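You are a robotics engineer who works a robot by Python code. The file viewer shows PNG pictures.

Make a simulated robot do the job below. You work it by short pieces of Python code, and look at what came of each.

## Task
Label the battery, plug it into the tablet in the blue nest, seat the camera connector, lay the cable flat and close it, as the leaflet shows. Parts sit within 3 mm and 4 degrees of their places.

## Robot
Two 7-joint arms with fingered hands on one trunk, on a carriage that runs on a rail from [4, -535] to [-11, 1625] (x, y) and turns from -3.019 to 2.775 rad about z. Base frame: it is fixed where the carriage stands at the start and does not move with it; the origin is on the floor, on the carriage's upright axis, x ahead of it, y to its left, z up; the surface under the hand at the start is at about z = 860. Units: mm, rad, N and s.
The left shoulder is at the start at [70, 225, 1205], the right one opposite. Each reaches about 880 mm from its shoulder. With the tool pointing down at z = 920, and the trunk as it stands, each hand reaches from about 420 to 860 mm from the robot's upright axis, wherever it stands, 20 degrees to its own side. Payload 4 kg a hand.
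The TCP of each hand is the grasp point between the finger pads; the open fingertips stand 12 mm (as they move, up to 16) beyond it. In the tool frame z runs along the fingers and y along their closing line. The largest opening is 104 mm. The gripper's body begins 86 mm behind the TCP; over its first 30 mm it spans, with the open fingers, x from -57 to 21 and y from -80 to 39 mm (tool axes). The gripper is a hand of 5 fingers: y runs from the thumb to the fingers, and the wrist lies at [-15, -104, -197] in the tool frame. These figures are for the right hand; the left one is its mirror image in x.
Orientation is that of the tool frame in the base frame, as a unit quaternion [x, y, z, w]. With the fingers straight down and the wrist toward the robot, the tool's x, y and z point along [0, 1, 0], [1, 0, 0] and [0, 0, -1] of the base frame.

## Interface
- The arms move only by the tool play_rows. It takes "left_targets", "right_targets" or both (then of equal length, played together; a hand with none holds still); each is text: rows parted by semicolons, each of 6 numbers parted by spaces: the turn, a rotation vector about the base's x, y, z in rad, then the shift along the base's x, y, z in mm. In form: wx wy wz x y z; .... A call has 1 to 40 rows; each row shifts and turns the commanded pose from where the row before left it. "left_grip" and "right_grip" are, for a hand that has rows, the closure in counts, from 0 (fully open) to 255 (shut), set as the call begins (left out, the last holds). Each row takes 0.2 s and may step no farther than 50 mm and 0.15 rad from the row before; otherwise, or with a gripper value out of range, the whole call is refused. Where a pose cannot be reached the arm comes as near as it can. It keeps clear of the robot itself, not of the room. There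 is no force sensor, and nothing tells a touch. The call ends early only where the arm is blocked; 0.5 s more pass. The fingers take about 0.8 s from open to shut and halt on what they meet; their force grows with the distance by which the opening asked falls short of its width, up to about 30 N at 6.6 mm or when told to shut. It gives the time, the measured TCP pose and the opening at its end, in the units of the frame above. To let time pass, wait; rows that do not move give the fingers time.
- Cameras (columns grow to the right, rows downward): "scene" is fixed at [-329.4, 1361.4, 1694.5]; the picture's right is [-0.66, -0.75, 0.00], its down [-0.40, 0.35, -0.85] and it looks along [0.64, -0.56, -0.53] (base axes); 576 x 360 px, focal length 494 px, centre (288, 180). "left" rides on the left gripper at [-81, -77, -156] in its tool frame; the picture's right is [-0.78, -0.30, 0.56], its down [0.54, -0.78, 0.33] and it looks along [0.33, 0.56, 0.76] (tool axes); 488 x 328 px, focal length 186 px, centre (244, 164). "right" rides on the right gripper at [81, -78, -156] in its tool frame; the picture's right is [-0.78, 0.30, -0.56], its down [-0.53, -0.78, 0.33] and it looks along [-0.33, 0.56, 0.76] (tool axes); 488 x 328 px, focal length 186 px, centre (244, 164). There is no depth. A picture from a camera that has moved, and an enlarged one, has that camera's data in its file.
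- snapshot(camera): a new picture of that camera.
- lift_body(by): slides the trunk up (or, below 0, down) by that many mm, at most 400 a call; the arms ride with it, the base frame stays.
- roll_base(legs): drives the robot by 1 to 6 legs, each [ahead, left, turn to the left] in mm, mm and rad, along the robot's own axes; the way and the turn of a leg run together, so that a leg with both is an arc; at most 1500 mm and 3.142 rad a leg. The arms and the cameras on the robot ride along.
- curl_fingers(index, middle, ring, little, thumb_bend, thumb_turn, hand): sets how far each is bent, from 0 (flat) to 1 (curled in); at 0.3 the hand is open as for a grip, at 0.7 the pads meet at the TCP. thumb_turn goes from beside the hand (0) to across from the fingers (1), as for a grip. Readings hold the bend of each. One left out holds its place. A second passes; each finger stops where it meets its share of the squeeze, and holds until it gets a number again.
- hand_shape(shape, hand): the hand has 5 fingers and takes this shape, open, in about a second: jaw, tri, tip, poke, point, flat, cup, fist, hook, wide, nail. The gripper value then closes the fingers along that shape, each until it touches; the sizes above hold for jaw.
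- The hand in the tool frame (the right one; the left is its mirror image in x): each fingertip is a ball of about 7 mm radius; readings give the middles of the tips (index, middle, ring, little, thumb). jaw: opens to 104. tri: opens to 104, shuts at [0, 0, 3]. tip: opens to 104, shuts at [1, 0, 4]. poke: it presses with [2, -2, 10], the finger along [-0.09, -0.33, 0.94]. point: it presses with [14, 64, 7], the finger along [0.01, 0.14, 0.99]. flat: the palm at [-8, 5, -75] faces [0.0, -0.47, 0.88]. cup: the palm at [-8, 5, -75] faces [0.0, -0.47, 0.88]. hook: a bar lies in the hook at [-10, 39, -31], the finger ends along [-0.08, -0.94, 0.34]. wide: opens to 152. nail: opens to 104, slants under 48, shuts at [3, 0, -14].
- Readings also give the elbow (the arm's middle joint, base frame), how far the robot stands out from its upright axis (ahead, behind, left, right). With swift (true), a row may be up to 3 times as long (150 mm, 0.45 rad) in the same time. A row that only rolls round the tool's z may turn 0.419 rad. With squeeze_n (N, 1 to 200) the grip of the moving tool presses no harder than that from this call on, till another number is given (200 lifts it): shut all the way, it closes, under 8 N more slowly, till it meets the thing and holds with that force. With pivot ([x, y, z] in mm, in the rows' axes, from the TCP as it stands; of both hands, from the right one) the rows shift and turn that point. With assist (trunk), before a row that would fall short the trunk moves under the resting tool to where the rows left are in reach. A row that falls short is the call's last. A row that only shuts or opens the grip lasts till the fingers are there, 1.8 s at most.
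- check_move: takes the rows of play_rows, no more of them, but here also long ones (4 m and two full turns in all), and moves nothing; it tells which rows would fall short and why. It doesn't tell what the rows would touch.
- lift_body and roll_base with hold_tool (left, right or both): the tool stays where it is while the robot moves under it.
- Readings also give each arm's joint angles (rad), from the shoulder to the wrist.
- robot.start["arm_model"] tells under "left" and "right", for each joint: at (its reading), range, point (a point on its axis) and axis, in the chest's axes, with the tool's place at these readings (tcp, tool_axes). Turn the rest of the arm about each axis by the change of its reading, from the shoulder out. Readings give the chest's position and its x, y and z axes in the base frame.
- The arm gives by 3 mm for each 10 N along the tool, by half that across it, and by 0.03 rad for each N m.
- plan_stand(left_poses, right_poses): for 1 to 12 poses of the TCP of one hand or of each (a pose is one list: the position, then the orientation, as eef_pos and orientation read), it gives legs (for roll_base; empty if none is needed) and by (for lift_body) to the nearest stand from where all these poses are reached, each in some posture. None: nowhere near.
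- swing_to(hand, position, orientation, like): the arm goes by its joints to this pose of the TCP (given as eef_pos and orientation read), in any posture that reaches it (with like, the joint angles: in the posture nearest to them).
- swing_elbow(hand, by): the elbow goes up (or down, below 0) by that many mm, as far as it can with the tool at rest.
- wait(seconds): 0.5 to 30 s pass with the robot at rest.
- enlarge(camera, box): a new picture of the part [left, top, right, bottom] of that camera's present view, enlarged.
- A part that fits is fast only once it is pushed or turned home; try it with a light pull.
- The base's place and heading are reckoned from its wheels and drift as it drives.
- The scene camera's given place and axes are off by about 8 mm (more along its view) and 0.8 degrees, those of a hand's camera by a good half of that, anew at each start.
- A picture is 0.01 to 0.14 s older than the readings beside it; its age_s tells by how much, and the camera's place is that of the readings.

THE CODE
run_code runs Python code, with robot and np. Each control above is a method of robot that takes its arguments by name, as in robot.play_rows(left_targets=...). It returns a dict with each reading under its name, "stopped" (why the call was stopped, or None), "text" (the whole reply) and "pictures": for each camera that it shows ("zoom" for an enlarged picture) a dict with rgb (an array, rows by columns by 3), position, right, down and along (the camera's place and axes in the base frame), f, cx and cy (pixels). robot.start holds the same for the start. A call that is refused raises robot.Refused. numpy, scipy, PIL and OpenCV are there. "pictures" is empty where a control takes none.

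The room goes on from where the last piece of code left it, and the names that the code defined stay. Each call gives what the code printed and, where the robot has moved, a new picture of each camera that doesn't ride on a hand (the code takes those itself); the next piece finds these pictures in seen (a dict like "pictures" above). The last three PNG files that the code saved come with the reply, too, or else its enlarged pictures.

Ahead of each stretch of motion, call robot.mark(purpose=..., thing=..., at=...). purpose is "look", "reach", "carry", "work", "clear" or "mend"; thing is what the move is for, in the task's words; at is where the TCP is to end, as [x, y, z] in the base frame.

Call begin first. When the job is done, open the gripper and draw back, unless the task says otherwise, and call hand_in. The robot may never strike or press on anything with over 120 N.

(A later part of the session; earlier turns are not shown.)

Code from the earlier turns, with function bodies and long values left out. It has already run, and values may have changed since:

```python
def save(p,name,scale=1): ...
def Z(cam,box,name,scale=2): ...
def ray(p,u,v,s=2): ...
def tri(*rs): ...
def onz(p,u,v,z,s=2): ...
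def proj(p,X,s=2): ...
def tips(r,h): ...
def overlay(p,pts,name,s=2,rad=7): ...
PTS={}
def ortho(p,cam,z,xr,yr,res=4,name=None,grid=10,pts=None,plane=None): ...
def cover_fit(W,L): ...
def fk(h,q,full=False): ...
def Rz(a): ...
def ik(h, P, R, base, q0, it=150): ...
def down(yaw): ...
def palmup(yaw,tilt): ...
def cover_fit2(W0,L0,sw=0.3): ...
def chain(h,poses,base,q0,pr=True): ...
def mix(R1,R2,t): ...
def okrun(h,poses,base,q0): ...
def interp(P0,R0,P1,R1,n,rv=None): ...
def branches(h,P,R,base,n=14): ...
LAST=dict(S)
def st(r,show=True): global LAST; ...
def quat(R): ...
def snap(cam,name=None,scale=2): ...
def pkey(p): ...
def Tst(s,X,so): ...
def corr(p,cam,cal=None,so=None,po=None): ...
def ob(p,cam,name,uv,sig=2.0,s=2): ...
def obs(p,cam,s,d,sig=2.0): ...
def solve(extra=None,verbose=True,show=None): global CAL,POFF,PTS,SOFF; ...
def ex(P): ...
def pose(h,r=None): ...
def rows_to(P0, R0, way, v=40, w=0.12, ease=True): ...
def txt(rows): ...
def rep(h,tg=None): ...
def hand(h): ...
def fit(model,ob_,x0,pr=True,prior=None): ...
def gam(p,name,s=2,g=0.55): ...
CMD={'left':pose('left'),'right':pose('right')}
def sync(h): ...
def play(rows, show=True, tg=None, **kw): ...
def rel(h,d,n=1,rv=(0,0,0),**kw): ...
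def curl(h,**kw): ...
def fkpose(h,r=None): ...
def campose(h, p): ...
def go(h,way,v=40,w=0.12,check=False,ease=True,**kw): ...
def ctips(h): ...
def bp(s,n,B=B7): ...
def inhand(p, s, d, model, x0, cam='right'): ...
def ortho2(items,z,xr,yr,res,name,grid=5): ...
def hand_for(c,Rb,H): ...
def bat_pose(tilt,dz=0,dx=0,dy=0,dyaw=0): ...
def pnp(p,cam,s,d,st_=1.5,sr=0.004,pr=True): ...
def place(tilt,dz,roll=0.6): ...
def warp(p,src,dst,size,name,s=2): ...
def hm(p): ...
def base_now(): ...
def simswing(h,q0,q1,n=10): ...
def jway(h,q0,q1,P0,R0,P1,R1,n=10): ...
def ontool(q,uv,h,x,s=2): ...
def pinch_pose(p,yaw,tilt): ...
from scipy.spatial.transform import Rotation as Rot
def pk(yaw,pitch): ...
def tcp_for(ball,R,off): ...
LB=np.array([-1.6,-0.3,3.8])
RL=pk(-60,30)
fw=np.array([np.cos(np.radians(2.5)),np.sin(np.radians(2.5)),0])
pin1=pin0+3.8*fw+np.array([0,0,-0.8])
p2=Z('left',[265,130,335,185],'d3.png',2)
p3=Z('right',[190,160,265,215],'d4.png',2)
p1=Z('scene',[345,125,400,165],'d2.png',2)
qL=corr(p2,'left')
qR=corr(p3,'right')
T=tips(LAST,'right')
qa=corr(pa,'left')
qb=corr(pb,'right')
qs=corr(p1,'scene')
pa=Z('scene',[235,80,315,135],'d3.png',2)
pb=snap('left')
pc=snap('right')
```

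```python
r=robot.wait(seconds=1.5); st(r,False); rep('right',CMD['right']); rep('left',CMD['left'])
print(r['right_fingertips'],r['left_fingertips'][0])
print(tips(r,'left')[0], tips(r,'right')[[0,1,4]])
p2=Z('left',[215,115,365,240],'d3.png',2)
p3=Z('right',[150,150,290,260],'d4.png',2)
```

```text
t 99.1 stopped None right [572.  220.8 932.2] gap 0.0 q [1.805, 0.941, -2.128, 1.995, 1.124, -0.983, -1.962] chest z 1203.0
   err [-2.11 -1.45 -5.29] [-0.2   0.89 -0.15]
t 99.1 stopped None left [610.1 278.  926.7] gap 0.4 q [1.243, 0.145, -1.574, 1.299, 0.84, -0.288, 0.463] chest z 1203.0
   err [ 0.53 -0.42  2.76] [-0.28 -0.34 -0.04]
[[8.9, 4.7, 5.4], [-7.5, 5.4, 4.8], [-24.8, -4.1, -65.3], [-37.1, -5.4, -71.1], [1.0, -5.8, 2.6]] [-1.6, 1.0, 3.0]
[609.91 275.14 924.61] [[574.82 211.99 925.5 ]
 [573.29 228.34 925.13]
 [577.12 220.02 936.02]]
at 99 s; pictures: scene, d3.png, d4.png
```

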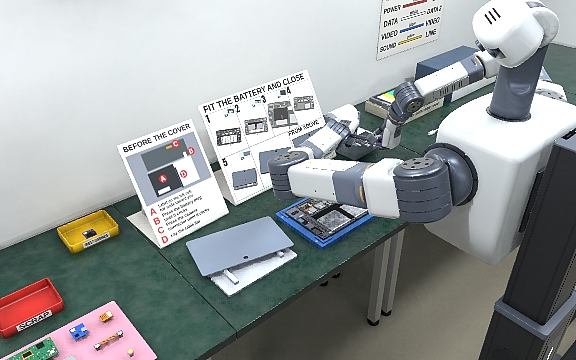

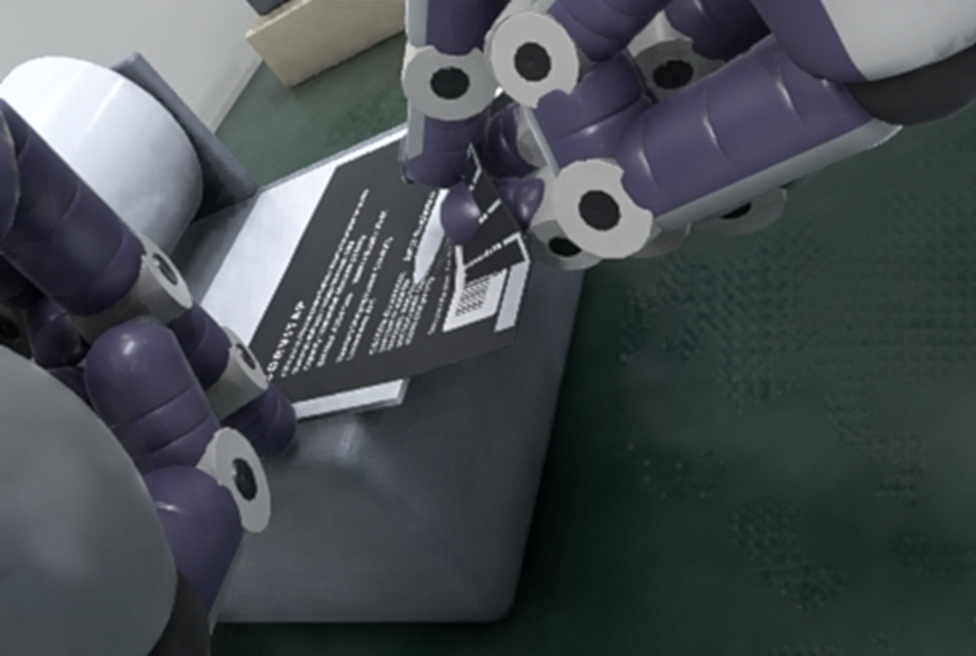

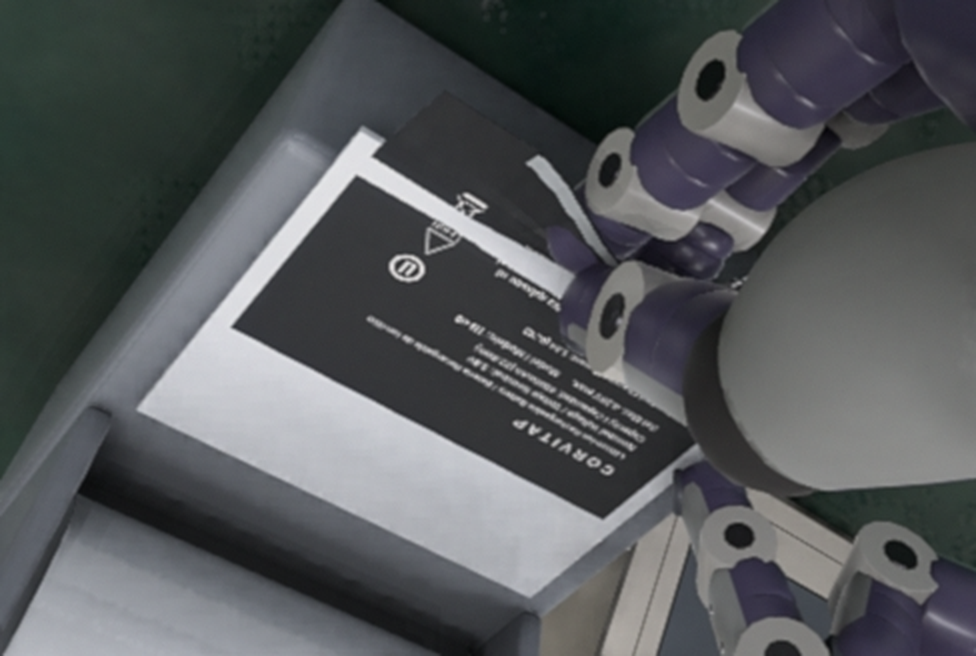

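```python
way=[pinch_pose(pin1+8*fw+[0,-1.5,21],2.5,33),pinch_pose(pin1+10*fw+[0,-2,26],2.5,38)]
rowsR=rows_to(*CMD['right'],way,v=4,w=0.06)
r=play({'right':rowsR,'left':[np.array([0,0,0,0,1.0,-1.5])]},squeeze_n=25)
print(r['right_fingertips'],r['left_fingertips'][0])
print(tips(r,'left')[0], tips(r,'right')[[0,1,4]])
p2=Z('left',[215,105,365,240],'d3.png',2)
p3=Z('right',[150,150,290,260],'d4.png',2)
p1=Z('scene',[335,120,400,165],'d2.png',2)
```

```text
t 100.3 stopped None right [575.6 219.  939.5] gap 0.0 q [1.838, 0.883, -2.094, 1.868, 1.429, -1.08, -2.166] chest z 1203.0
   err [-2.53 -1.43 -7.5 ] [-0.18  1.08 -0.32]
t 100.3 stopped None left [610.  277.9 929.6] gap 0.4 q [1.243, 0.148, -1.569, 1.304, 0.836, -0.286, 0.464] chest z 1203.0
   err [ 0.43 -1.52  7.16] [-0.6  -0.42 -0.07]
[[8.8, 6.1, 5.1], [-8.3, 7.3, 5.6], [-24.8, -4.1, -65.3], [-37.1, -5.4, -71.1], [1.5, -4.1, 1.7]] [-1.9, 1.8, 3.9]
[610.12 273.89 927.17] [[576.05 210.19 931.57]
 [575.03 227.26 930.28]
 [579.56 217.65 941.61]]
at 100 s; pictures: scene, d3.png, d4.png, d2.png
```

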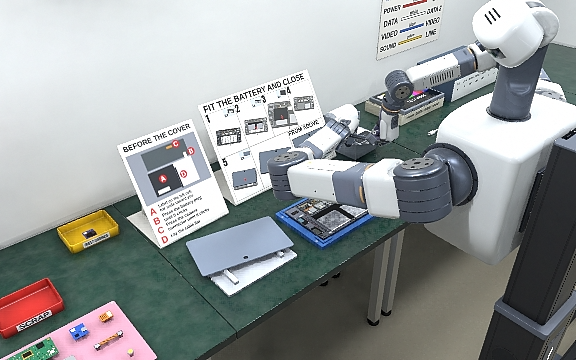

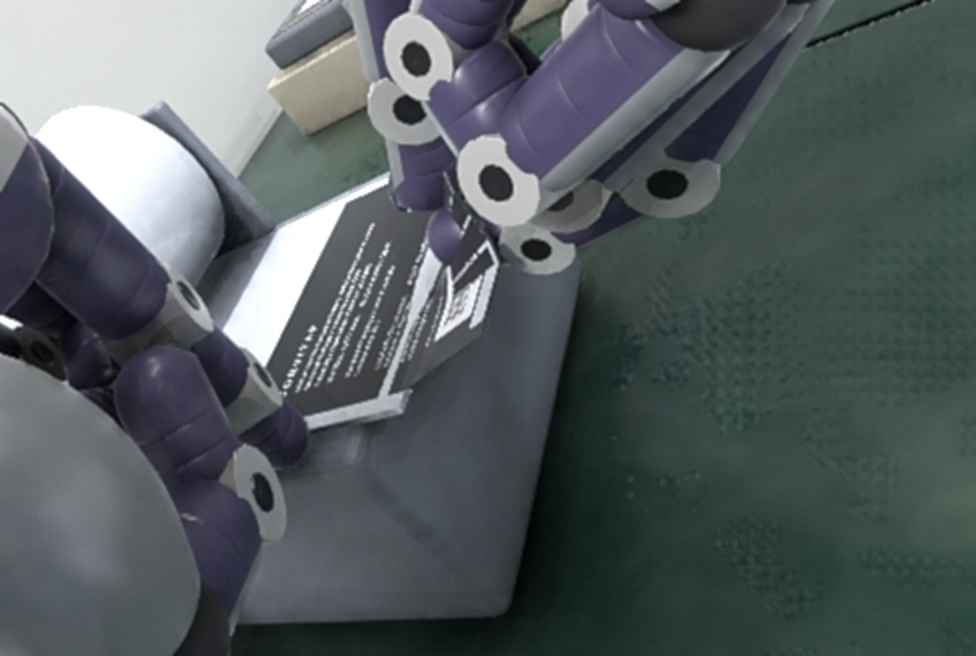

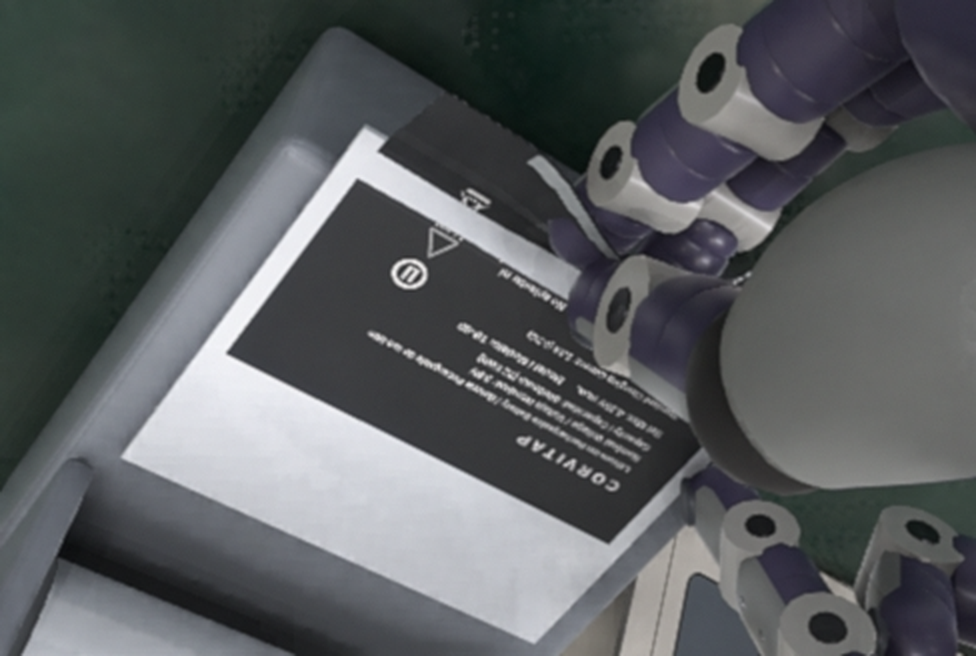

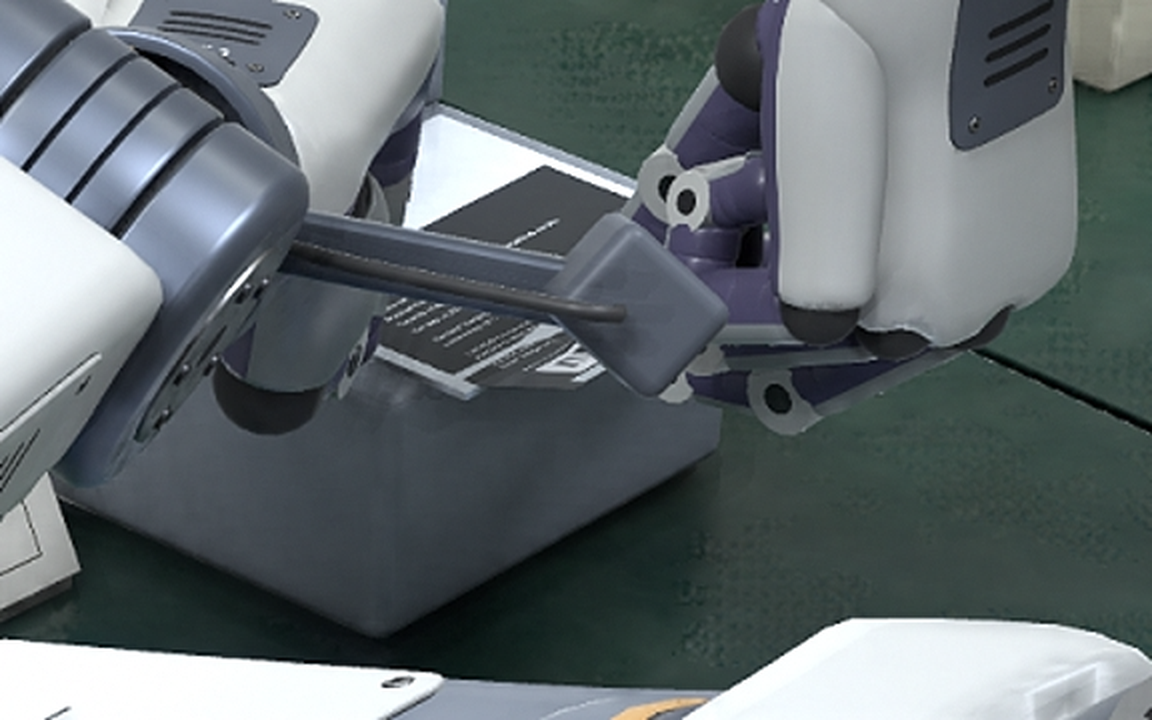

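```python
from scipy.optimize import least_squares
qL=corr(p2,'left'); qR=corr(p3,'right'); qS=corr(p1,'scene')
M={k:np.array(v,float) for k,v in PTS.items() if k.startswith('l')}
M['liner nr']=M['liner nl']+(M['liner fr']-M['liner fl'])
obs_=[(qR,{'liner nr':(365,126),'lab fr':(226,354),'liner fr':(121,457),'lab fl':(607,543),'liner fl':(535,643)}),
      (qL,{'liner nl':(404,408),'lab fr':(345,207),'liner fr':(273,228)}),
      (qS,{'liner nl':(467,393),'lab fr':(545,166),'liner fr':(437,106)})]
c0=np.array([610,222,920.])
def disp_fit(obs_):
    def f(x):
        R=Rot.from_rotvec(x[3:]).as_matrix(); out=[]
        for q,d in obs_:
            for k,uv in d.items():
                X=c0+x[:3]+R@(M[k]-c0)
                dist=np.linalg.norm(X-q['position'])
                out+=list((np.array(proj(q,X))-uv)/2/q['f']*dist)
        return out
    s=least_squares(f,np.zeros(6)); print(np.round(s.x[:3],1),np.round(np.degrees(s.x[3:]),1),np.round(s.fun,1)); return s.x
for ob in [obs_,obs_[:1]]:
    x=disp_fit(ob); R=Rot.from_rotvec(x[3:]).as_matrix()
    for t in tips(LAST,'right')[[0,1,4]]:
        tl=R.T@(t-c0-x[:3])+c0
        lipx=np.interp(tl[1],[M['liner nr'][1],M['liner nl'][1]],[M['liner nr'][0],M['liner nl'][0]])
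        print('tip in dispenser frame',np.round(tl,1),'to lip',np.round([lipx-tl[0],920-tl[2]],1))
pz=Z('left',[265,125,335,185],'d3.png',2)
pz2=Z('right',[205,160,265,210],'d4.png',2)
```

```text
[ 1.6 -2.1  3.2] [-0.5  0.4  0.9] [ 0.1 -0.8  0.3 -0.2  0.4  0.6 -0.5 -0.1 -0.4  0.2 -0.6  0.2 -0.6 -1.   0.5  0.5  0.7  0.5 -0.4 -0.8 -0.1  0.8]
tip in dispenser frame [574.3 212.8 928. ] to lip [ 8.9 -8. ]
tip in dispenser frame [573.5 229.9 926.9] to lip [ 8.9 -6.9]
tip in dispenser frame [577.8 220.1 938.2] to lip [  5.  -18.2]
[ 0.3 -2.7  6.2] [-0.8  2.4  0.8] [ 0.  -0.2 -0.1  0.   0.1  0.1 -0.   0.3 -0.1 -0.2]
tip in dispenser frame [575.4 213.3 923.8] to lip [ 7.7 -3.8]
tip in dispenser frame [574.7 230.4 922.7] to lip [ 7.7 -2.7]
tip in dispenser frame [578.6 220.6 934.1] to lip [  4.2 -14.1]
at 100 s; pictures: d3.png, d4.png
```

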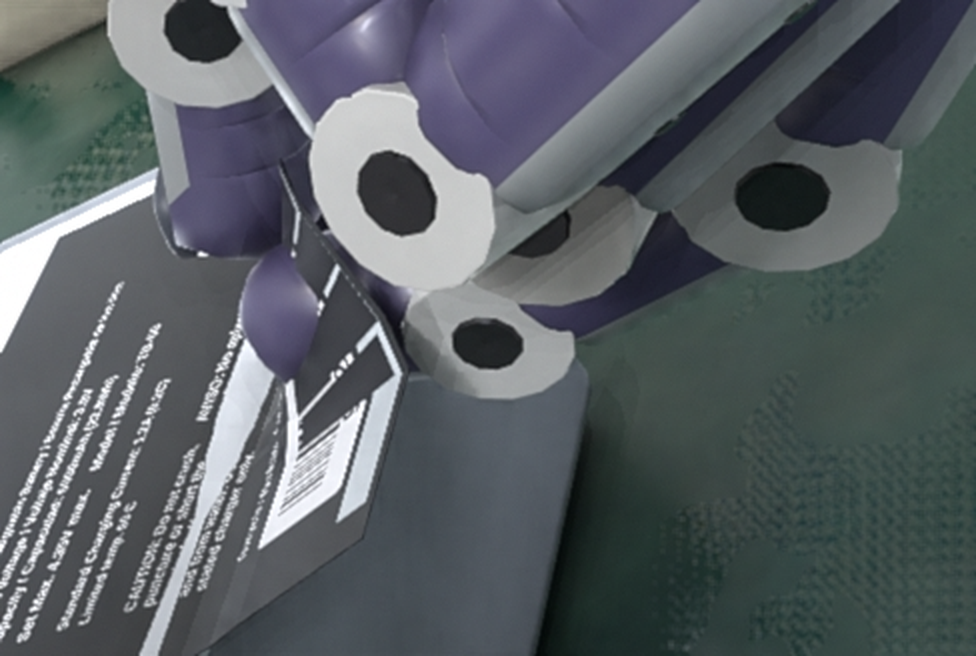

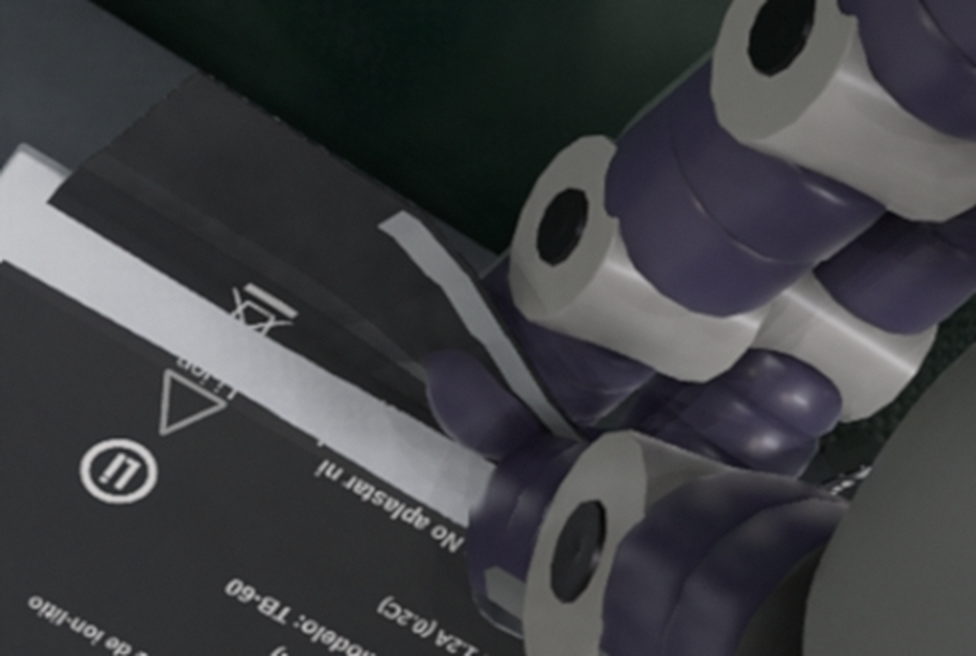

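```python
def boxpts(lo,hi,n=7):
    g=np.stack(np.meshgrid(*[np.linspace(a,b,n) for a,b in zip(lo,hi)]),-1).reshape(-1,3); return g
def boxdist(X,P,R,lo,hi):
    L=(X-P)@R; d=np.maximum(np.maximum(np.array(lo)-L,L-np.array(hi)),0); return np.linalg.norm(d,axis=1).min()
PL,RLc=CMD['left']
Lboxes=[([-12,-12,-40],[10,35,11]),([-23,-55,-129],[58,41,-30])]
Rboxes=[([-16,-25,-35],[18,48,11]),([-58,-50,-129],[24,45,-30]),([-57,-130,-220],[30,-20,-110])]
qr=np.array(LAST['right_joint angles']); B=(480.4,0,1203.0)
poses=[]
for x,z,t in [(582,941,52),(586,939.5,66),(588,939,75),(590,939,85)]:
    P,R=pinch_pose(np.array([x,219.5,z]),2.5,t); poses.append((str(t),P,R))
    print(t,[[round(boxdist(boxpts(*rb,n=12)@R.T+P,PL,RLc,*lb)) for lb in Lboxes] for rb in Rboxes])
chain('right',poses,B,qr)
rows=rows_to(*CMD['right'],[p[1:] for p in poses],v=4,w=0.08)
print(robot.check_move(right_targets=txt(rows))['text'][:800])
```

```text
52 [[16, 17], [21, 0], [101, 27]]
66 [[11, 14], [9, 0], [89, 17]]
75 [[9, 14], [5, 0], [83, 15]]
85 [[7, 15], [0, 0], [79, 20]]
   52 [ 1.52  0.85 -1.62  1.67  1.51 -1.47 -2.36] err 0.0 m 0.53 [ 308.   12. 1189.]
   66 [ 1.55  0.71 -1.66  1.4   1.71 -1.65 -2.5 ] err 0.1 m 0.36 [ 340.   48. 1196.]
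   75 [ 1.56  0.61 -1.7   1.2   1.81 -1.77 -2.59] err 0.1 m 0.23 [ 360.   77. 1198.]
   85 [ 1.55  0.48 -1.74  0.94  1.89 -1.93 -2.71] err 0.1 m 0.08 [ 381.  117. 1194.]
every row is in reach
right fingertips at the last pose, as now bent (base frame): [[583.0, 211.0, 937.0], [581.0, 229.0, 935.0], [585.0, 245.0, 1007.0], [586.0, 257.0, 1013.0], [592.0, 219.0, 940.0]]
at 100 s; pictures: scene
```

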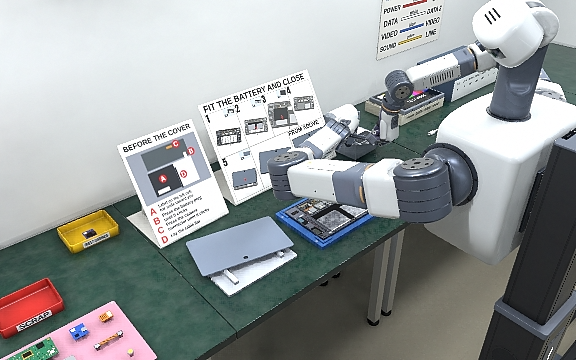

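```python
robot.mark(purpose='work',thing='label (peel off its liner)',at=[586,220,942])
way=[pinch_pose(np.array([x,219.5,z]),2.5,t) for x,z,t in [(582,941.5,52),(586,940.5,68)]]
rowsR=rows_to(*CMD['right'],way,v=4,w=0.08)
r=play({'right':rowsR,'left':[np.zeros(6),np.array([0,0,0,0,0,1.0])]},squeeze_n=20)
print(r['right_fingertips'],r['left_fingertips'][0])
print(tips(r,'left')[0], tips(r,'right')[[0,1,4]])
p2=Z('left',[215,105,365,240],'d3.png',2)
p3=Z('right',[150,150,290,260],'d4.png',2)
p1=Z('scene',[335,120,400,165],'d2.png',2)
```

```text
t 102.3 stopped None right [581.4 218.8 940.1] gap 0.0 q [1.752, 0.639, -2.016, 1.347, 1.941, -1.506, -2.573] chest z 1207.4
   err [-2.27 -0.6  -2.16] [-0.28  0.23  0.17]
t 102.3 stopped None left [609.9 278.9 924.5] gap 0.4 q [1.234, 0.145, -1.576, 1.293, 0.834, -0.284, 0.461] chest z 1207.4
   err [ 0.33 -0.52  1.06] [-0.15 -0.3  -0.06]
[[2.8, 4.9, 3.9], [-7.1, 4.5, 5.3], [-24.8, -4.1, -65.3], [-37.1, -5.4, -71.1], [-0.9, -5.9, 2.5]] [-3.5, -2.4, 3.0]
[606.6  277.64 920.69] [[578.43 215.83 934.67]
 [578.86 225.76 933.48]
 [587.76 220.   939.96]]
at 102 s; pictures: scene, d3.png, d4.png, d2.png
```

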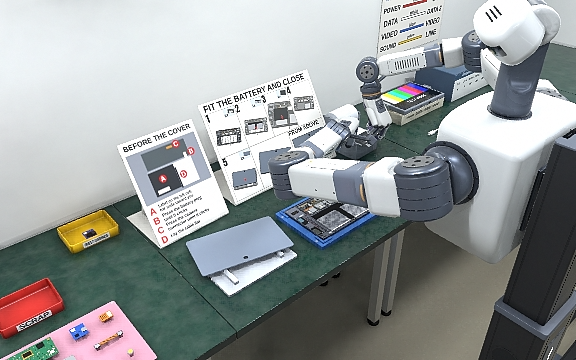

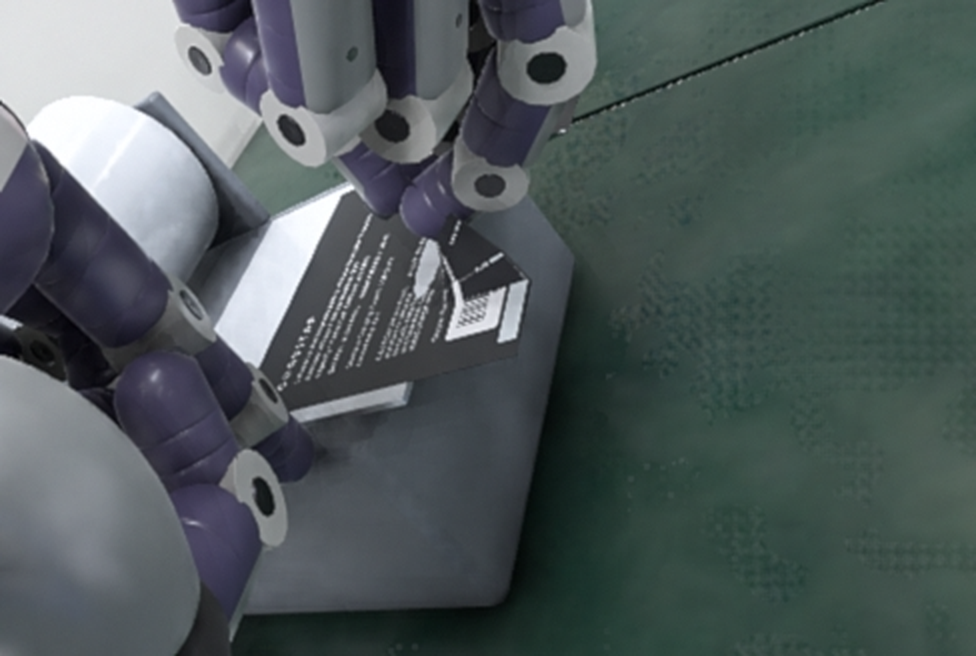

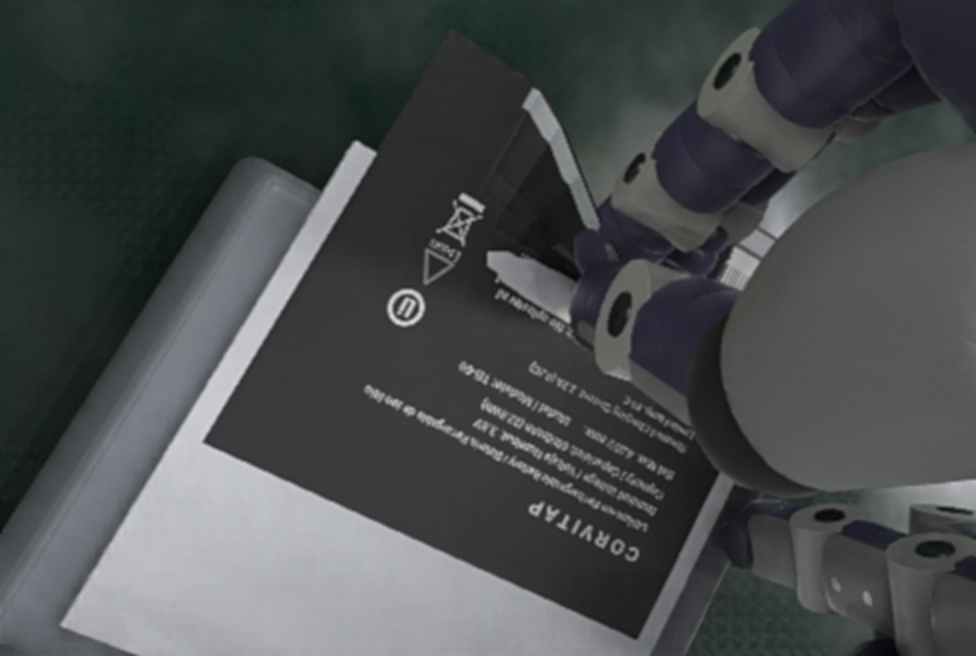

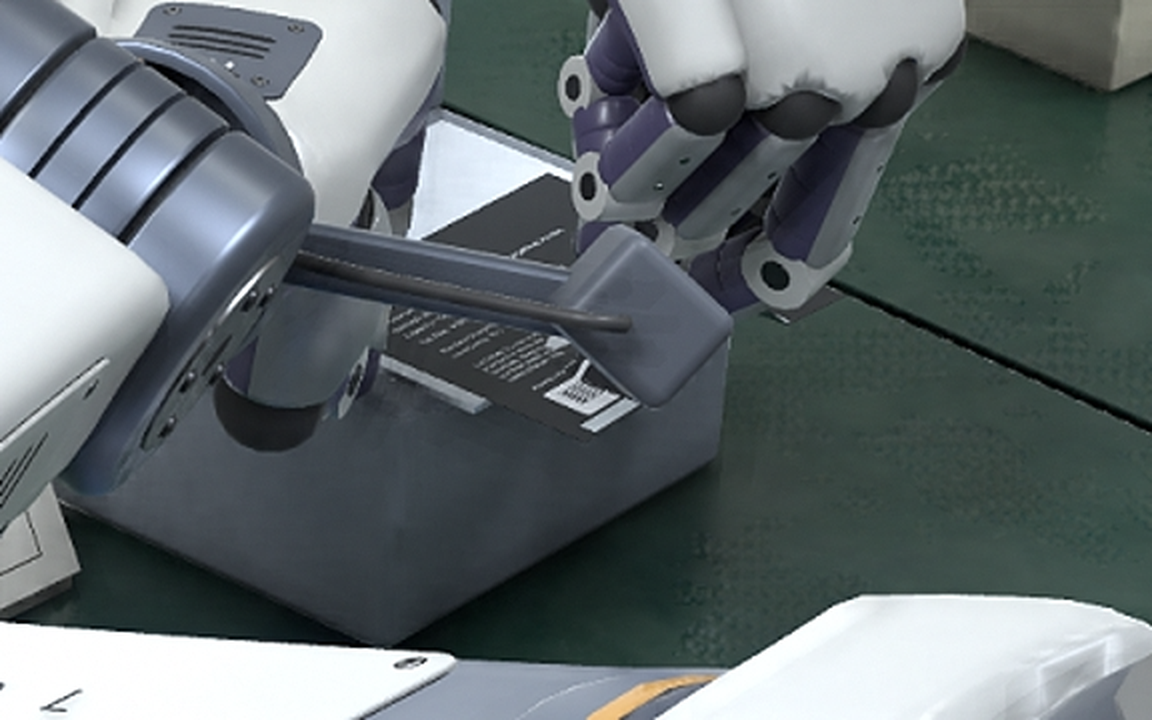

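```python
qL=corr(p2,'left'); qR=corr(p3,'right'); qS=corr(p1,'scene')
obs_=[(qR,{'liner nr':(354,143),'lab fr':(203,441),'liner fr':(61,626),'lab fl':(637,639),'lab nr':(453,31)}),
      (qL,{'liner nl':(406,397),'lab fr':(342,195),'liner fr':(270,223),'lab nl':(517,356)}),
      (qS,{'liner nl':(479,408),'lab fr':(547,172),'liner fr':(439,113),'lab nl':(581,441),'lab nr':(846,291)})]
for ob in [obs_,obs_[:1],obs_[1:2],obs_[2:]]:
    def f(x):
        R=Rot.from_rotvec([0,0,x[2]]).as_matrix(); out=[]
        for q,d in ob:
            for k,uv in d.items():
                X=c0+np.array([x[0],x[1],0])+R@(M[k]-c0)
                out+=list((np.array(proj(q,X))-uv)/2/q['f']*np.linalg.norm(X-q['position']))
        return out
    s=least_squares(f,np.zeros(3)); print(np.round(s.x[:2],1),round(np.degrees(s.x[2]),2),np.round(s.fun,1))
print(CMD['left'][0], CMD['left'][0]+RL@LB)
```

```text
[ 1.1 -4.1] 1.63 [ 0.3 -1.6  0.2  0.   0.6  0.  -0.6  0.3 -0.6  0.1 -0.8 -0.5 -0.8  0.2  0.  -0.3 -1.2 -0.2  0.4 -0.3 -0.1  0.4 -0.   1.7  0.9  0.1 -0.8  0.3]
[ 1.3 -4. ] 1.65 [ 0.3 -1.4  0.2  0.2  0.6  0.3 -0.6  0.5 -0.6  0.3]
[-0.1 -3.4] 1.78 [ 0.  -0.2 -0.2  0.4  0.4 -0.  -0.1  0. ]
[ 1.8 -4.7] 1.29 [-0.  -0.8  0.1  0.   0.3  1.2  0.4 -0.3 -0.9  0. ]
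[609.57 279.42 923.44] [609.  277.2 920. ]
at 102 s; pictures: none, as the robot has not moved
```

```python
robot.mark(purpose='mend',thing='label dispenser (hold it down again)',at=[618,271,924])
way=[(tcp_for([610,278.5,933],RL,LB),RL),(tcp_for([617,270.5,934],RL,LB),RL),(tcp_for([617,269.5,926],RL,LB),RL),(tcp_for([617,270.5,920.5],RL,LB),RL)]
r=go('left',way,v=8,ease=False)
print(r['left_fingertips'][0], tips(r,'left')[0])
robot.mark(purpose='work',thing='label (peel off its liner)',at=[590,219,950])
way=[pinch_pose(np.array([x,219.0,z]),3.5,t) for x,z,t in [(589,942,78),(591.5,947.5,80)]]
r=go('right',way,v=4,w=0.08,squeeze_n=30); rep('left',CMD['left'])
print(r['right_fingertips'],r['left_fingertips'][0])
print(tips(r,'left')[0], tips(r,'right')[[0,1,4]])
p2=Z('left',[215,105,365,240],'d3.png',2)
p3=Z('right',[150,150,290,260],'d4.png',2)
p1=Z('scene',[335,120,400,165],'d2.png',2)
```

```text
t 103.8 stopped None left [617.6 272.  926.4] gap 0.4 q [1.262, 0.115, -1.607, 1.241, 0.894, -0.255, 0.433] chest z 1207.5
   err [ 0.03 -0.72  2.46] [-0.15 -0.3  -0.06]
[-1.9, -0.4, 3.2] [616.59 269.96 923.43]
t 105.4 stopped None right [588.4 217.4 945.2] gap 0.0 q [1.688, 0.494, -1.997, 1.04, 2.046, -1.747, -2.723] chest z 1205.9
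   err [-1.19 -1.48 -4.5 ] [-0.21  0.18 -0.18]
t 105.4 stopped None left [618.4 273.6 928.1] gap 0.4 q [1.264, 0.115, -1.604, 1.241, 0.894, -0.253, 0.433] chest z 1205.9
   err [0.83 0.88 4.16] [-0.16 -0.39  0.1 ]
[[7.3, 5.4, 4.8], [-7.5, 6.5, 5.9], [-24.8, -4.1, -65.3], [-37.1, -5.4, -71.1], [0.5, -3.7, 2.2]] [-2.0, 3.9, 3.6]
[619.27 268.11 926.95] [[584.33 209.83 939.58]
 [582.58 224.55 938.25]
 [592.44 217.13 943.66]]
at 105 s; pictures: scene, d3.png, d4.png, d2.png
```

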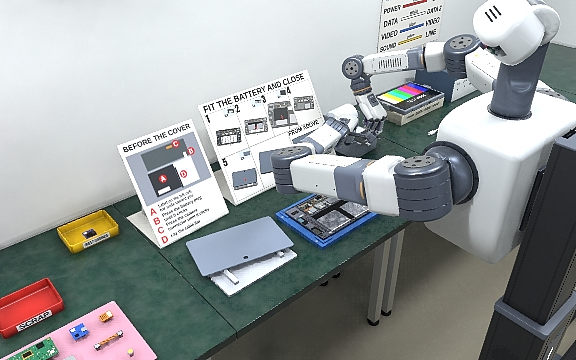

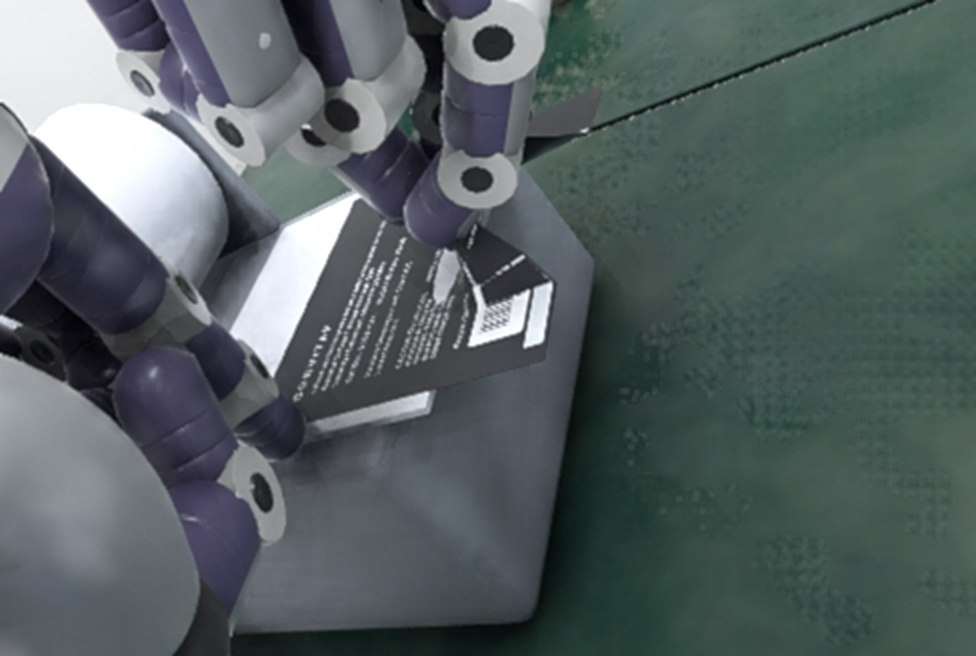

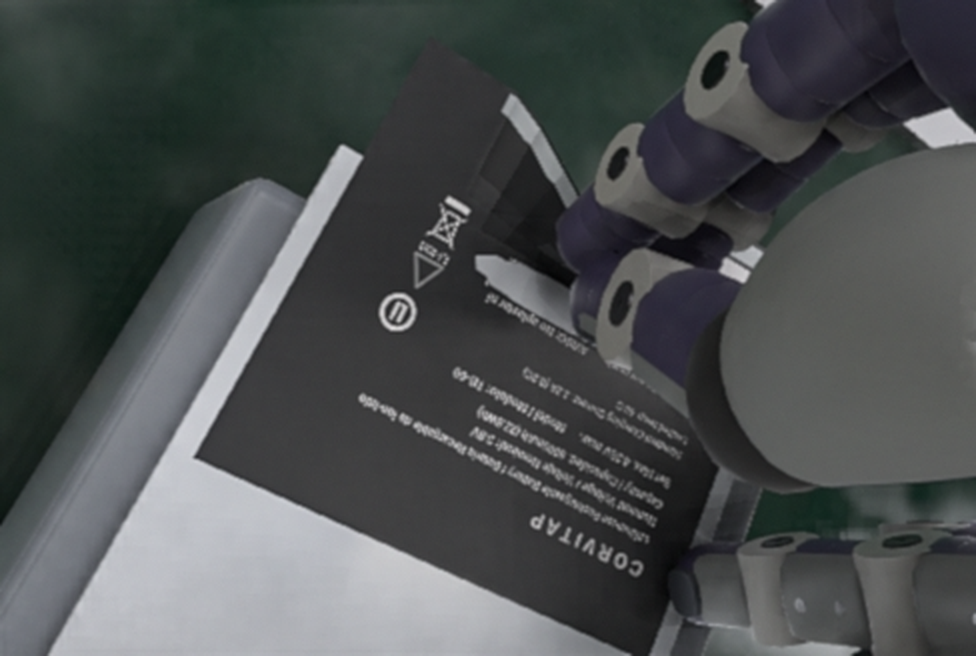

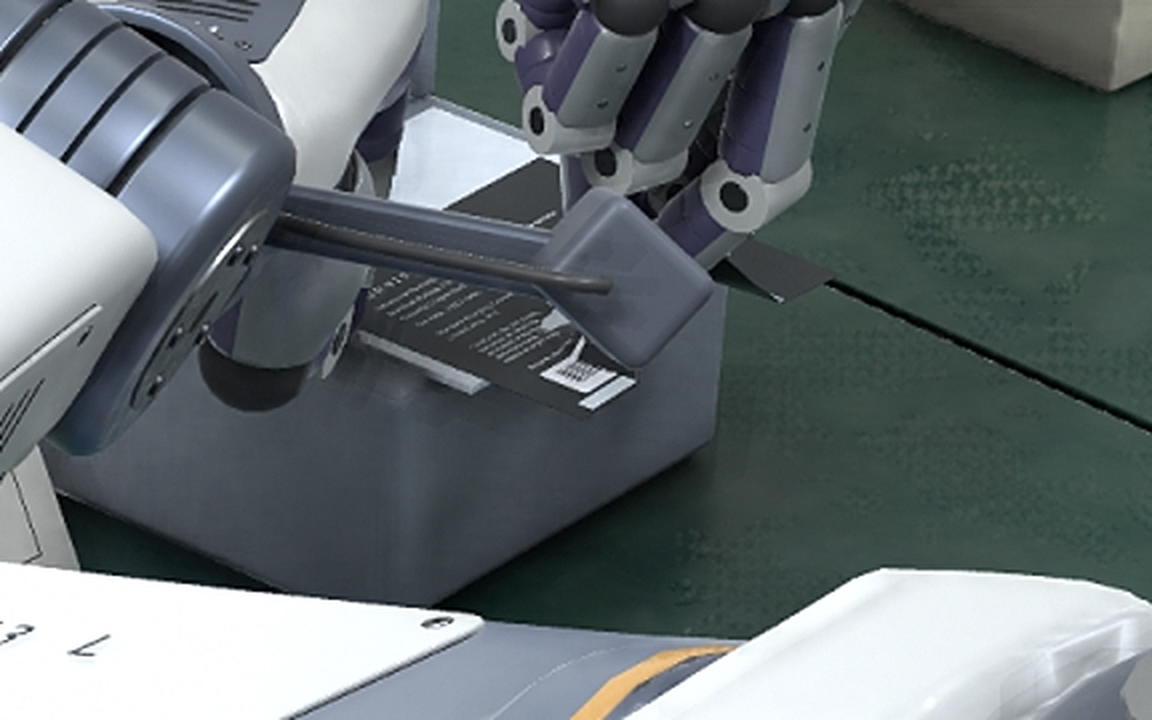

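```python
qL=corr(p2,'left'); qR=corr(p3,'right'); qS=corr(p1,'scene')
obs_=[(qR,{'liner nr':(340,146),'lab fr':(194,457),'lab nr':(433,41)}),
      (qL,{'liner nl':(432,400),'lab fr':(357,200),'liner fr':(280,230),'lab nl':(545,361)}),
      (qS,{'liner nl':(475,386),'lab fr':(541,157),'liner fr':(431,106),'lab nl':(581,418),'lab nr':(834,279)})]
x=disp_fit(obs_); Rd=Rot.from_rotvec(x[3:]).as_matrix()
def D(X): return c0+x[:3]+Rd@(np.array(X,float)-c0)
ex=(M['lab fl']-M['lab nl']); ex/=np.linalg.norm(ex); ey=(M['lab nl']-M['lab nr']); ey/=np.linalg.norm(ey)
def flap(s,al,rr=25.8):
    H=M['lab nl']+25.8*ex-s*ey
    return D(H+rr*(-np.cos(np.radians(al))*ex+np.sin(np.radians(al))*np.array([0,0,1])))
pzl=Z('left',[260,135,330,190],'d3.png',2); pzr=Z('right',[205,155,275,215],'d4.png',2)
for pz,cam,nm,s_ in [(pzl,'left','d3.png',36.5),(pzr,'right','d4.png',51)]:
    qq=corr(pz,cam)
    pts={str(a):flap(s_,a) for a in (0,30,45,60,75,90)}
    pts['H']=flap(s_,0,0)
    for n,t in zip(('i','m','t'),tips(LAST,'right')[[0,1,4]]): pts[n]=t
    overlay(qq,pts,nm,2)
```

```text
[ 5.1 -7.4  2. ] [ 1.3 -0.6  2.2] [ 0.1 -1.5  0.5 -0.5 -1.3 -0.1 -1.4  1.5 -1.1  1.6  0.2  0.5 -0.8  1.3  1.2 -0.6  0.  -0.1  0.4 -0.7  0.9  0.2  0.8 -0.4]
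Traceback (most recent call last):
  File "code113", line 17, in <module>
    overlay(qq,pts,nm,2)
    ~~~~~~~^^^^^^^^^^^^^
  File "code7", line 12, in overlay
    u,v=proj(p,X,s); w=(np.array(X)-p['position'])@p['along']; rr=rad*p['f']/w*s
                        ~~~~~~~~~~~^~~~~~~~~~~~~~
numpy._core._exceptions._UFuncNoLoopError: ufunc 'subtract' did not contain a loop with signature matching types (dtype('<U1'), dtype('float64')) -> None
at 105 s; pictures: d3.png, d4.png
```

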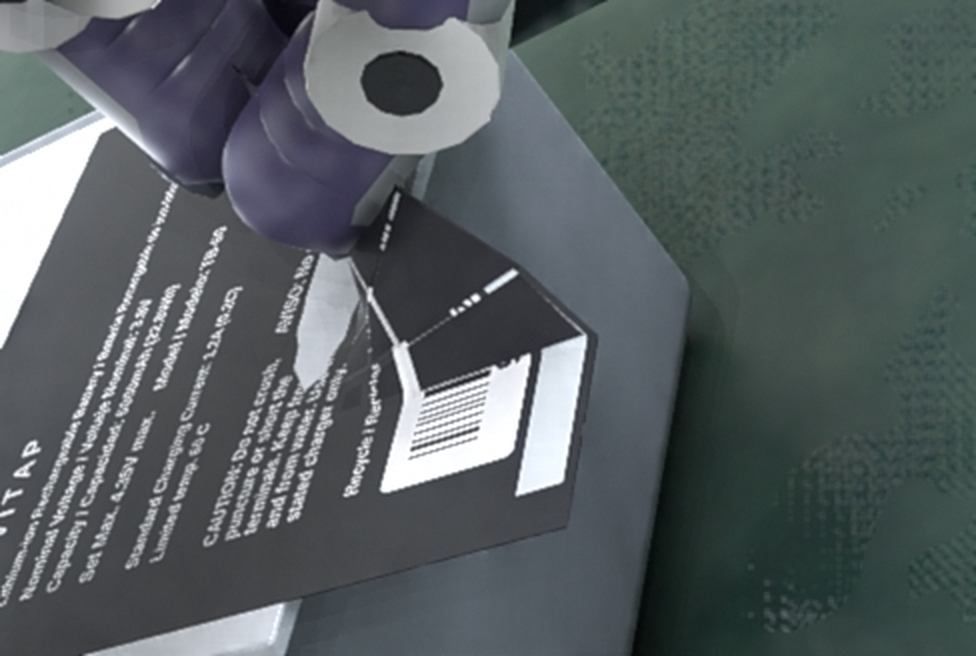

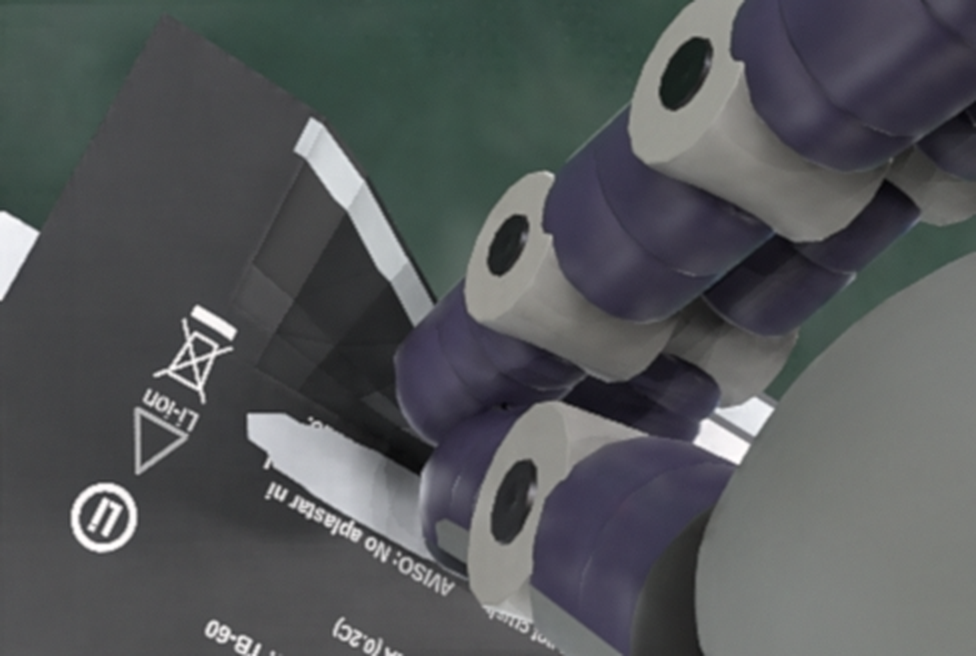

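```python
def onplane(q,uv,p0,n):
    o,d=ray(q,*uv); t=((p0-o)@n)/(d@n); return o+t*d
qq=corr(pzl,'left')
# own reference in the same picture: the flat near-left corner and the near edge
zl=D(M['lab nl'])[2]
C=np.array(onz(qq,568,527,zl)); K=np.array(onz(qq,594,335,zl)); E=np.array(onz(qq,85,655,zl))
e_y=(C-K)/np.linalg.norm(C-K); e_x=np.cross(e_y,[0,0,1.]); print('corner',C,'kink dist',np.linalg.norm(C-K),e_x,(E-C)/np.linalg.norm(E-C))
w=np.linalg.norm(C-K)/3
for k,uv in [(4,(520,268)),(5,(400,187))]:
    X=onplane(qq,uv,C-k*7.29*e_y,e_y); print(k,'dx,dz',np.round([(X-C)@e_x,X[2]-zl],1))
for n,t in zip('imt',tips(LAST,'right')[[0,1,4]]): print(n,np.round([(t-C)@e_x,-(t-C)@e_y,t[2]-zl],1),np.round(proj(qq,t)))
qq=corr(pzr,'right'); zr=D(M['lab nr'])[2]
C=np.array(onz(qq,168,17,zr)); K=np.array(onz(qq,315,117,zr))
e_y=(K-C)/np.linalg.norm(C-K); e_x=np.cross(e_y,[0,0,1.]); print('corner',C,'kink dist',np.linalg.norm(C-K),e_x)
for k,uv in [(4,(367,178)),(5,(411,255))]:
    X=onplane(qq,uv,C+k*7.29*e_y,e_y); print(k,'dx,dz',np.round([(X-C)@e_x,X[2]-zr],1))
for n,t in zip('imt',tips(LAST,'right')[[0,1,4]]): print(n,np.round([(t-C)@e_x,(t-C)@e_y,t[2]-zr],1),np.round(proj(qq,t)))
for uv in [(250,413),(250,440),(420,475),(420,530),(310,423),(270,455)]:
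    X=np.array(onz(qq,*uv,zr)); print(uv,np.round([(X-C)@e_x,(X-C)@e_y],1))
for n,uv in [('lip',(38,233)),('facet',(250,263)),('facet',(250,366))]:
    X=np.array(onz(qq,*uv,zr)); print(n,np.round([(X-C)@e_x,(X-C)@e_y],1))
```

```text
corner [560.57 253.84 921.99] kink dist 20.682062253962783 [ 0.99  0.14 -0.  ] [0.99 0.1  0.  ]
4 dx,dz [6.  2.6]
5 dx,dz [14.1  9.8]
i [17.3 46.9 17.6] [338.  65.]
m [17.7 32.1 16.3] [314. 181.]
t [26.4 40.8 21.7] [214. 113.]
corner [567.15 169.54 921.09] kink dist 17.9746093831996 [ 1.    0.05 -0.  ]
4 dx,dz [ -1.8 -10.7]
5 dx,dz [ 4.  -7.2]
i [19.  39.4 18.5] [487. 374.]
m [18.  54.2 17.2] [605. 444.]
t [27.5 46.4 22.6] [528. 491.]
(250, 413) [29.2 26.6]
(250, 440) [31.5 27.9]
(420, 475) [25.6 45.5]
(420, 530) [30.3 48.1]
(310, 423) [27.  32.6]
(270, 455) [31.7 30.4]
lip [25.3  0.1]
facet [16.6 19.4]
facet [25.3 24.4]
at 105 s; pictures: none, as the robot has not moved
```

```python
qq=corr(pzl,'left')
C=np.array(onz(qq,568,527,zl)); K=np.array(onz(qq,594,335,zl)); e_y=np.array([-np.sin(np.radians(5)),np.cos(np.radians(5)),0]); e_x=np.cross(e_y,[0,0,1.])
for uv in [(594,335),(520,268),(400,187)]:
    print(uv,[(s_,)+tuple(np.round([(X-C)@e_x,X[2]-zl],1).tolist()) for s_ in (19.4,22,25,29.2,33,36.5,38.9,43.75) for X in [onplane(qq,uv,C-s_*e_y,e_y)]])
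qq=corr(pzr,'right'); C=np.array(onz(qq,168,17,zr))
for uv in [(315,117),(367,178),(411,255),(437,303)]:
    print(uv,[(s_,)+tuple(np.round([(X-C)@e_x,X[2]-zr],1).tolist()) for s_ in (18,19.4,22,25,29.2,33,36.5,38.9,43.75) for X in [onplane(qq,uv,C+s_*e_y,e_y)]])
print(qq['position'])
```

```text
(594, 335) [(19.4, 0.4, 1.0), (22, 1.9, -1.0), (25, 3.7, -3.3), (29.2, 6.2, -6.5), (33, 8.4, -9.4), (36.5, 10.5, -12.0), (38.9, 11.9, -13.9), (43.75, 14.8, -17.5)]
(520, 268) [(19.4, 1.9, 9.2), (22, 3.5, 7.4), (25, 5.3, 5.3), (29.2, 7.8, 2.3), (33, 10.1, -0.3), (36.5, 12.2, -2.7), (38.9, 13.7, -4.4), (43.75, 16.6, -7.8)]
(400, 187) [(19.4, 5.8, 19.8), (22, 7.4, 18.2), (25, 9.3, 16.4), (29.2, 12.0, 13.8), (33, 14.4, 11.5), (36.5, 16.6, 9.3), (38.9, 18.1, 7.8), (43.75, 21.2, 4.9)]
(315, 117) [(18, 0.7, -0.1), (19.4, -1.3, -5.1), (22, -4.9, -14.3), (25, -9.0, -25.0), (29.2, -14.8, -39.9), (33, -20.1, -53.4), (36.5, -24.9, -65.8), (38.9, -28.2, -74.3), (43.75, -34.9, -91.5)]
(367, 178) [(18, 12.4, 24.0), (19.4, 10.8, 19.6), (22, 7.7, 11.6), (25, 4.3, 2.3), (29.2, -0.6, -10.6), (33, -5.0, -22.4), (36.5, -9.1, -33.2), (38.9, -11.9, -40.6), (43.75, -17.5, -55.6)]
(411, 255) [(18, 23.0, 42.7), (19.4, 21.6, 38.9), (22, 19.1, 31.8), (25, 16.3, 23.6), (29.2, 12.2, 12.1), (33, 8.6, 1.7), (36.5, 5.2, -7.9), (38.9, 2.9, -14.5), (43.75, -1.7, -27.7)]
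(437, 303) [(18, 28.4, 52.2), (19.4, 27.2, 48.6), (22, 25.0, 41.9), (25, 22.4, 34.3), (29.2, 18.8, 23.5), (33, 15.6, 13.8), (36.5, 12.6, 4.9), (38.9, 10.5, -1.3), (43.75, 6.4, -13.7)]
[ 643.55  141.31 1108.23]
at 105 s; pictures: none, as the robot has not moved
```

```python
robot.mark(purpose='mend',thing='label (deeper pinch)',at=[588,216,934])
way=[pinch_pose(np.array([x,y,z]),4.5,t) for x,y,z,t in [(590,217.5,940,82),(589.5,216.5,931,84)]]
r=go('right',way,v=4,w=0.08,squeeze_n=3); rep('left',CMD['left'])
print(r['right_fingertips'],r['left_fingertips'][0])
print(tips(r,'left')[0], tips(r,'right')[[0,1,4]])
p2=Z('left',[215,105,365,240],'d3.png',2)
p3=Z('right',[150,150,290,260],'d4.png',2)
p1=Z('scene',[335,120,400,165],'d2.png',2)
```

```text
t 107.1 stopped None right [588.2 218.1 939.6] gap 0.0 q [1.653, 0.45, -1.993, 0.946, 2.051, -1.808, -2.78] chest z 1206.1
   err [0.45 1.74 6.27] [-0.04 -0.49 -0.2 ]
t 107.1 stopped None left [618.  273.5 927.9] gap 0.4 q [1.262, 0.113, -1.607, 1.237, 0.894, -0.251, 0.433] chest z 1206.1
   err [0.43 0.78 3.96] [-0.16 -0.39  0.1 ]
[[9.3, 1.7, 3.6], [-8.2, 3.0, 4.4], [-25.4, -4.7, -62.1], [-36.3, -6.6, -67.8], [-1.3, -8.2, 2.3]] [-2.9, -2.1, 1.8]
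[615.05 272.83 925.27] [[587.62 208.72 935.84]
 [585.11 226.08 934.88]
 [596.49 220.02 938.24]]
at 107 s; pictures: scene, d3.png, d4.png, d2.png
```

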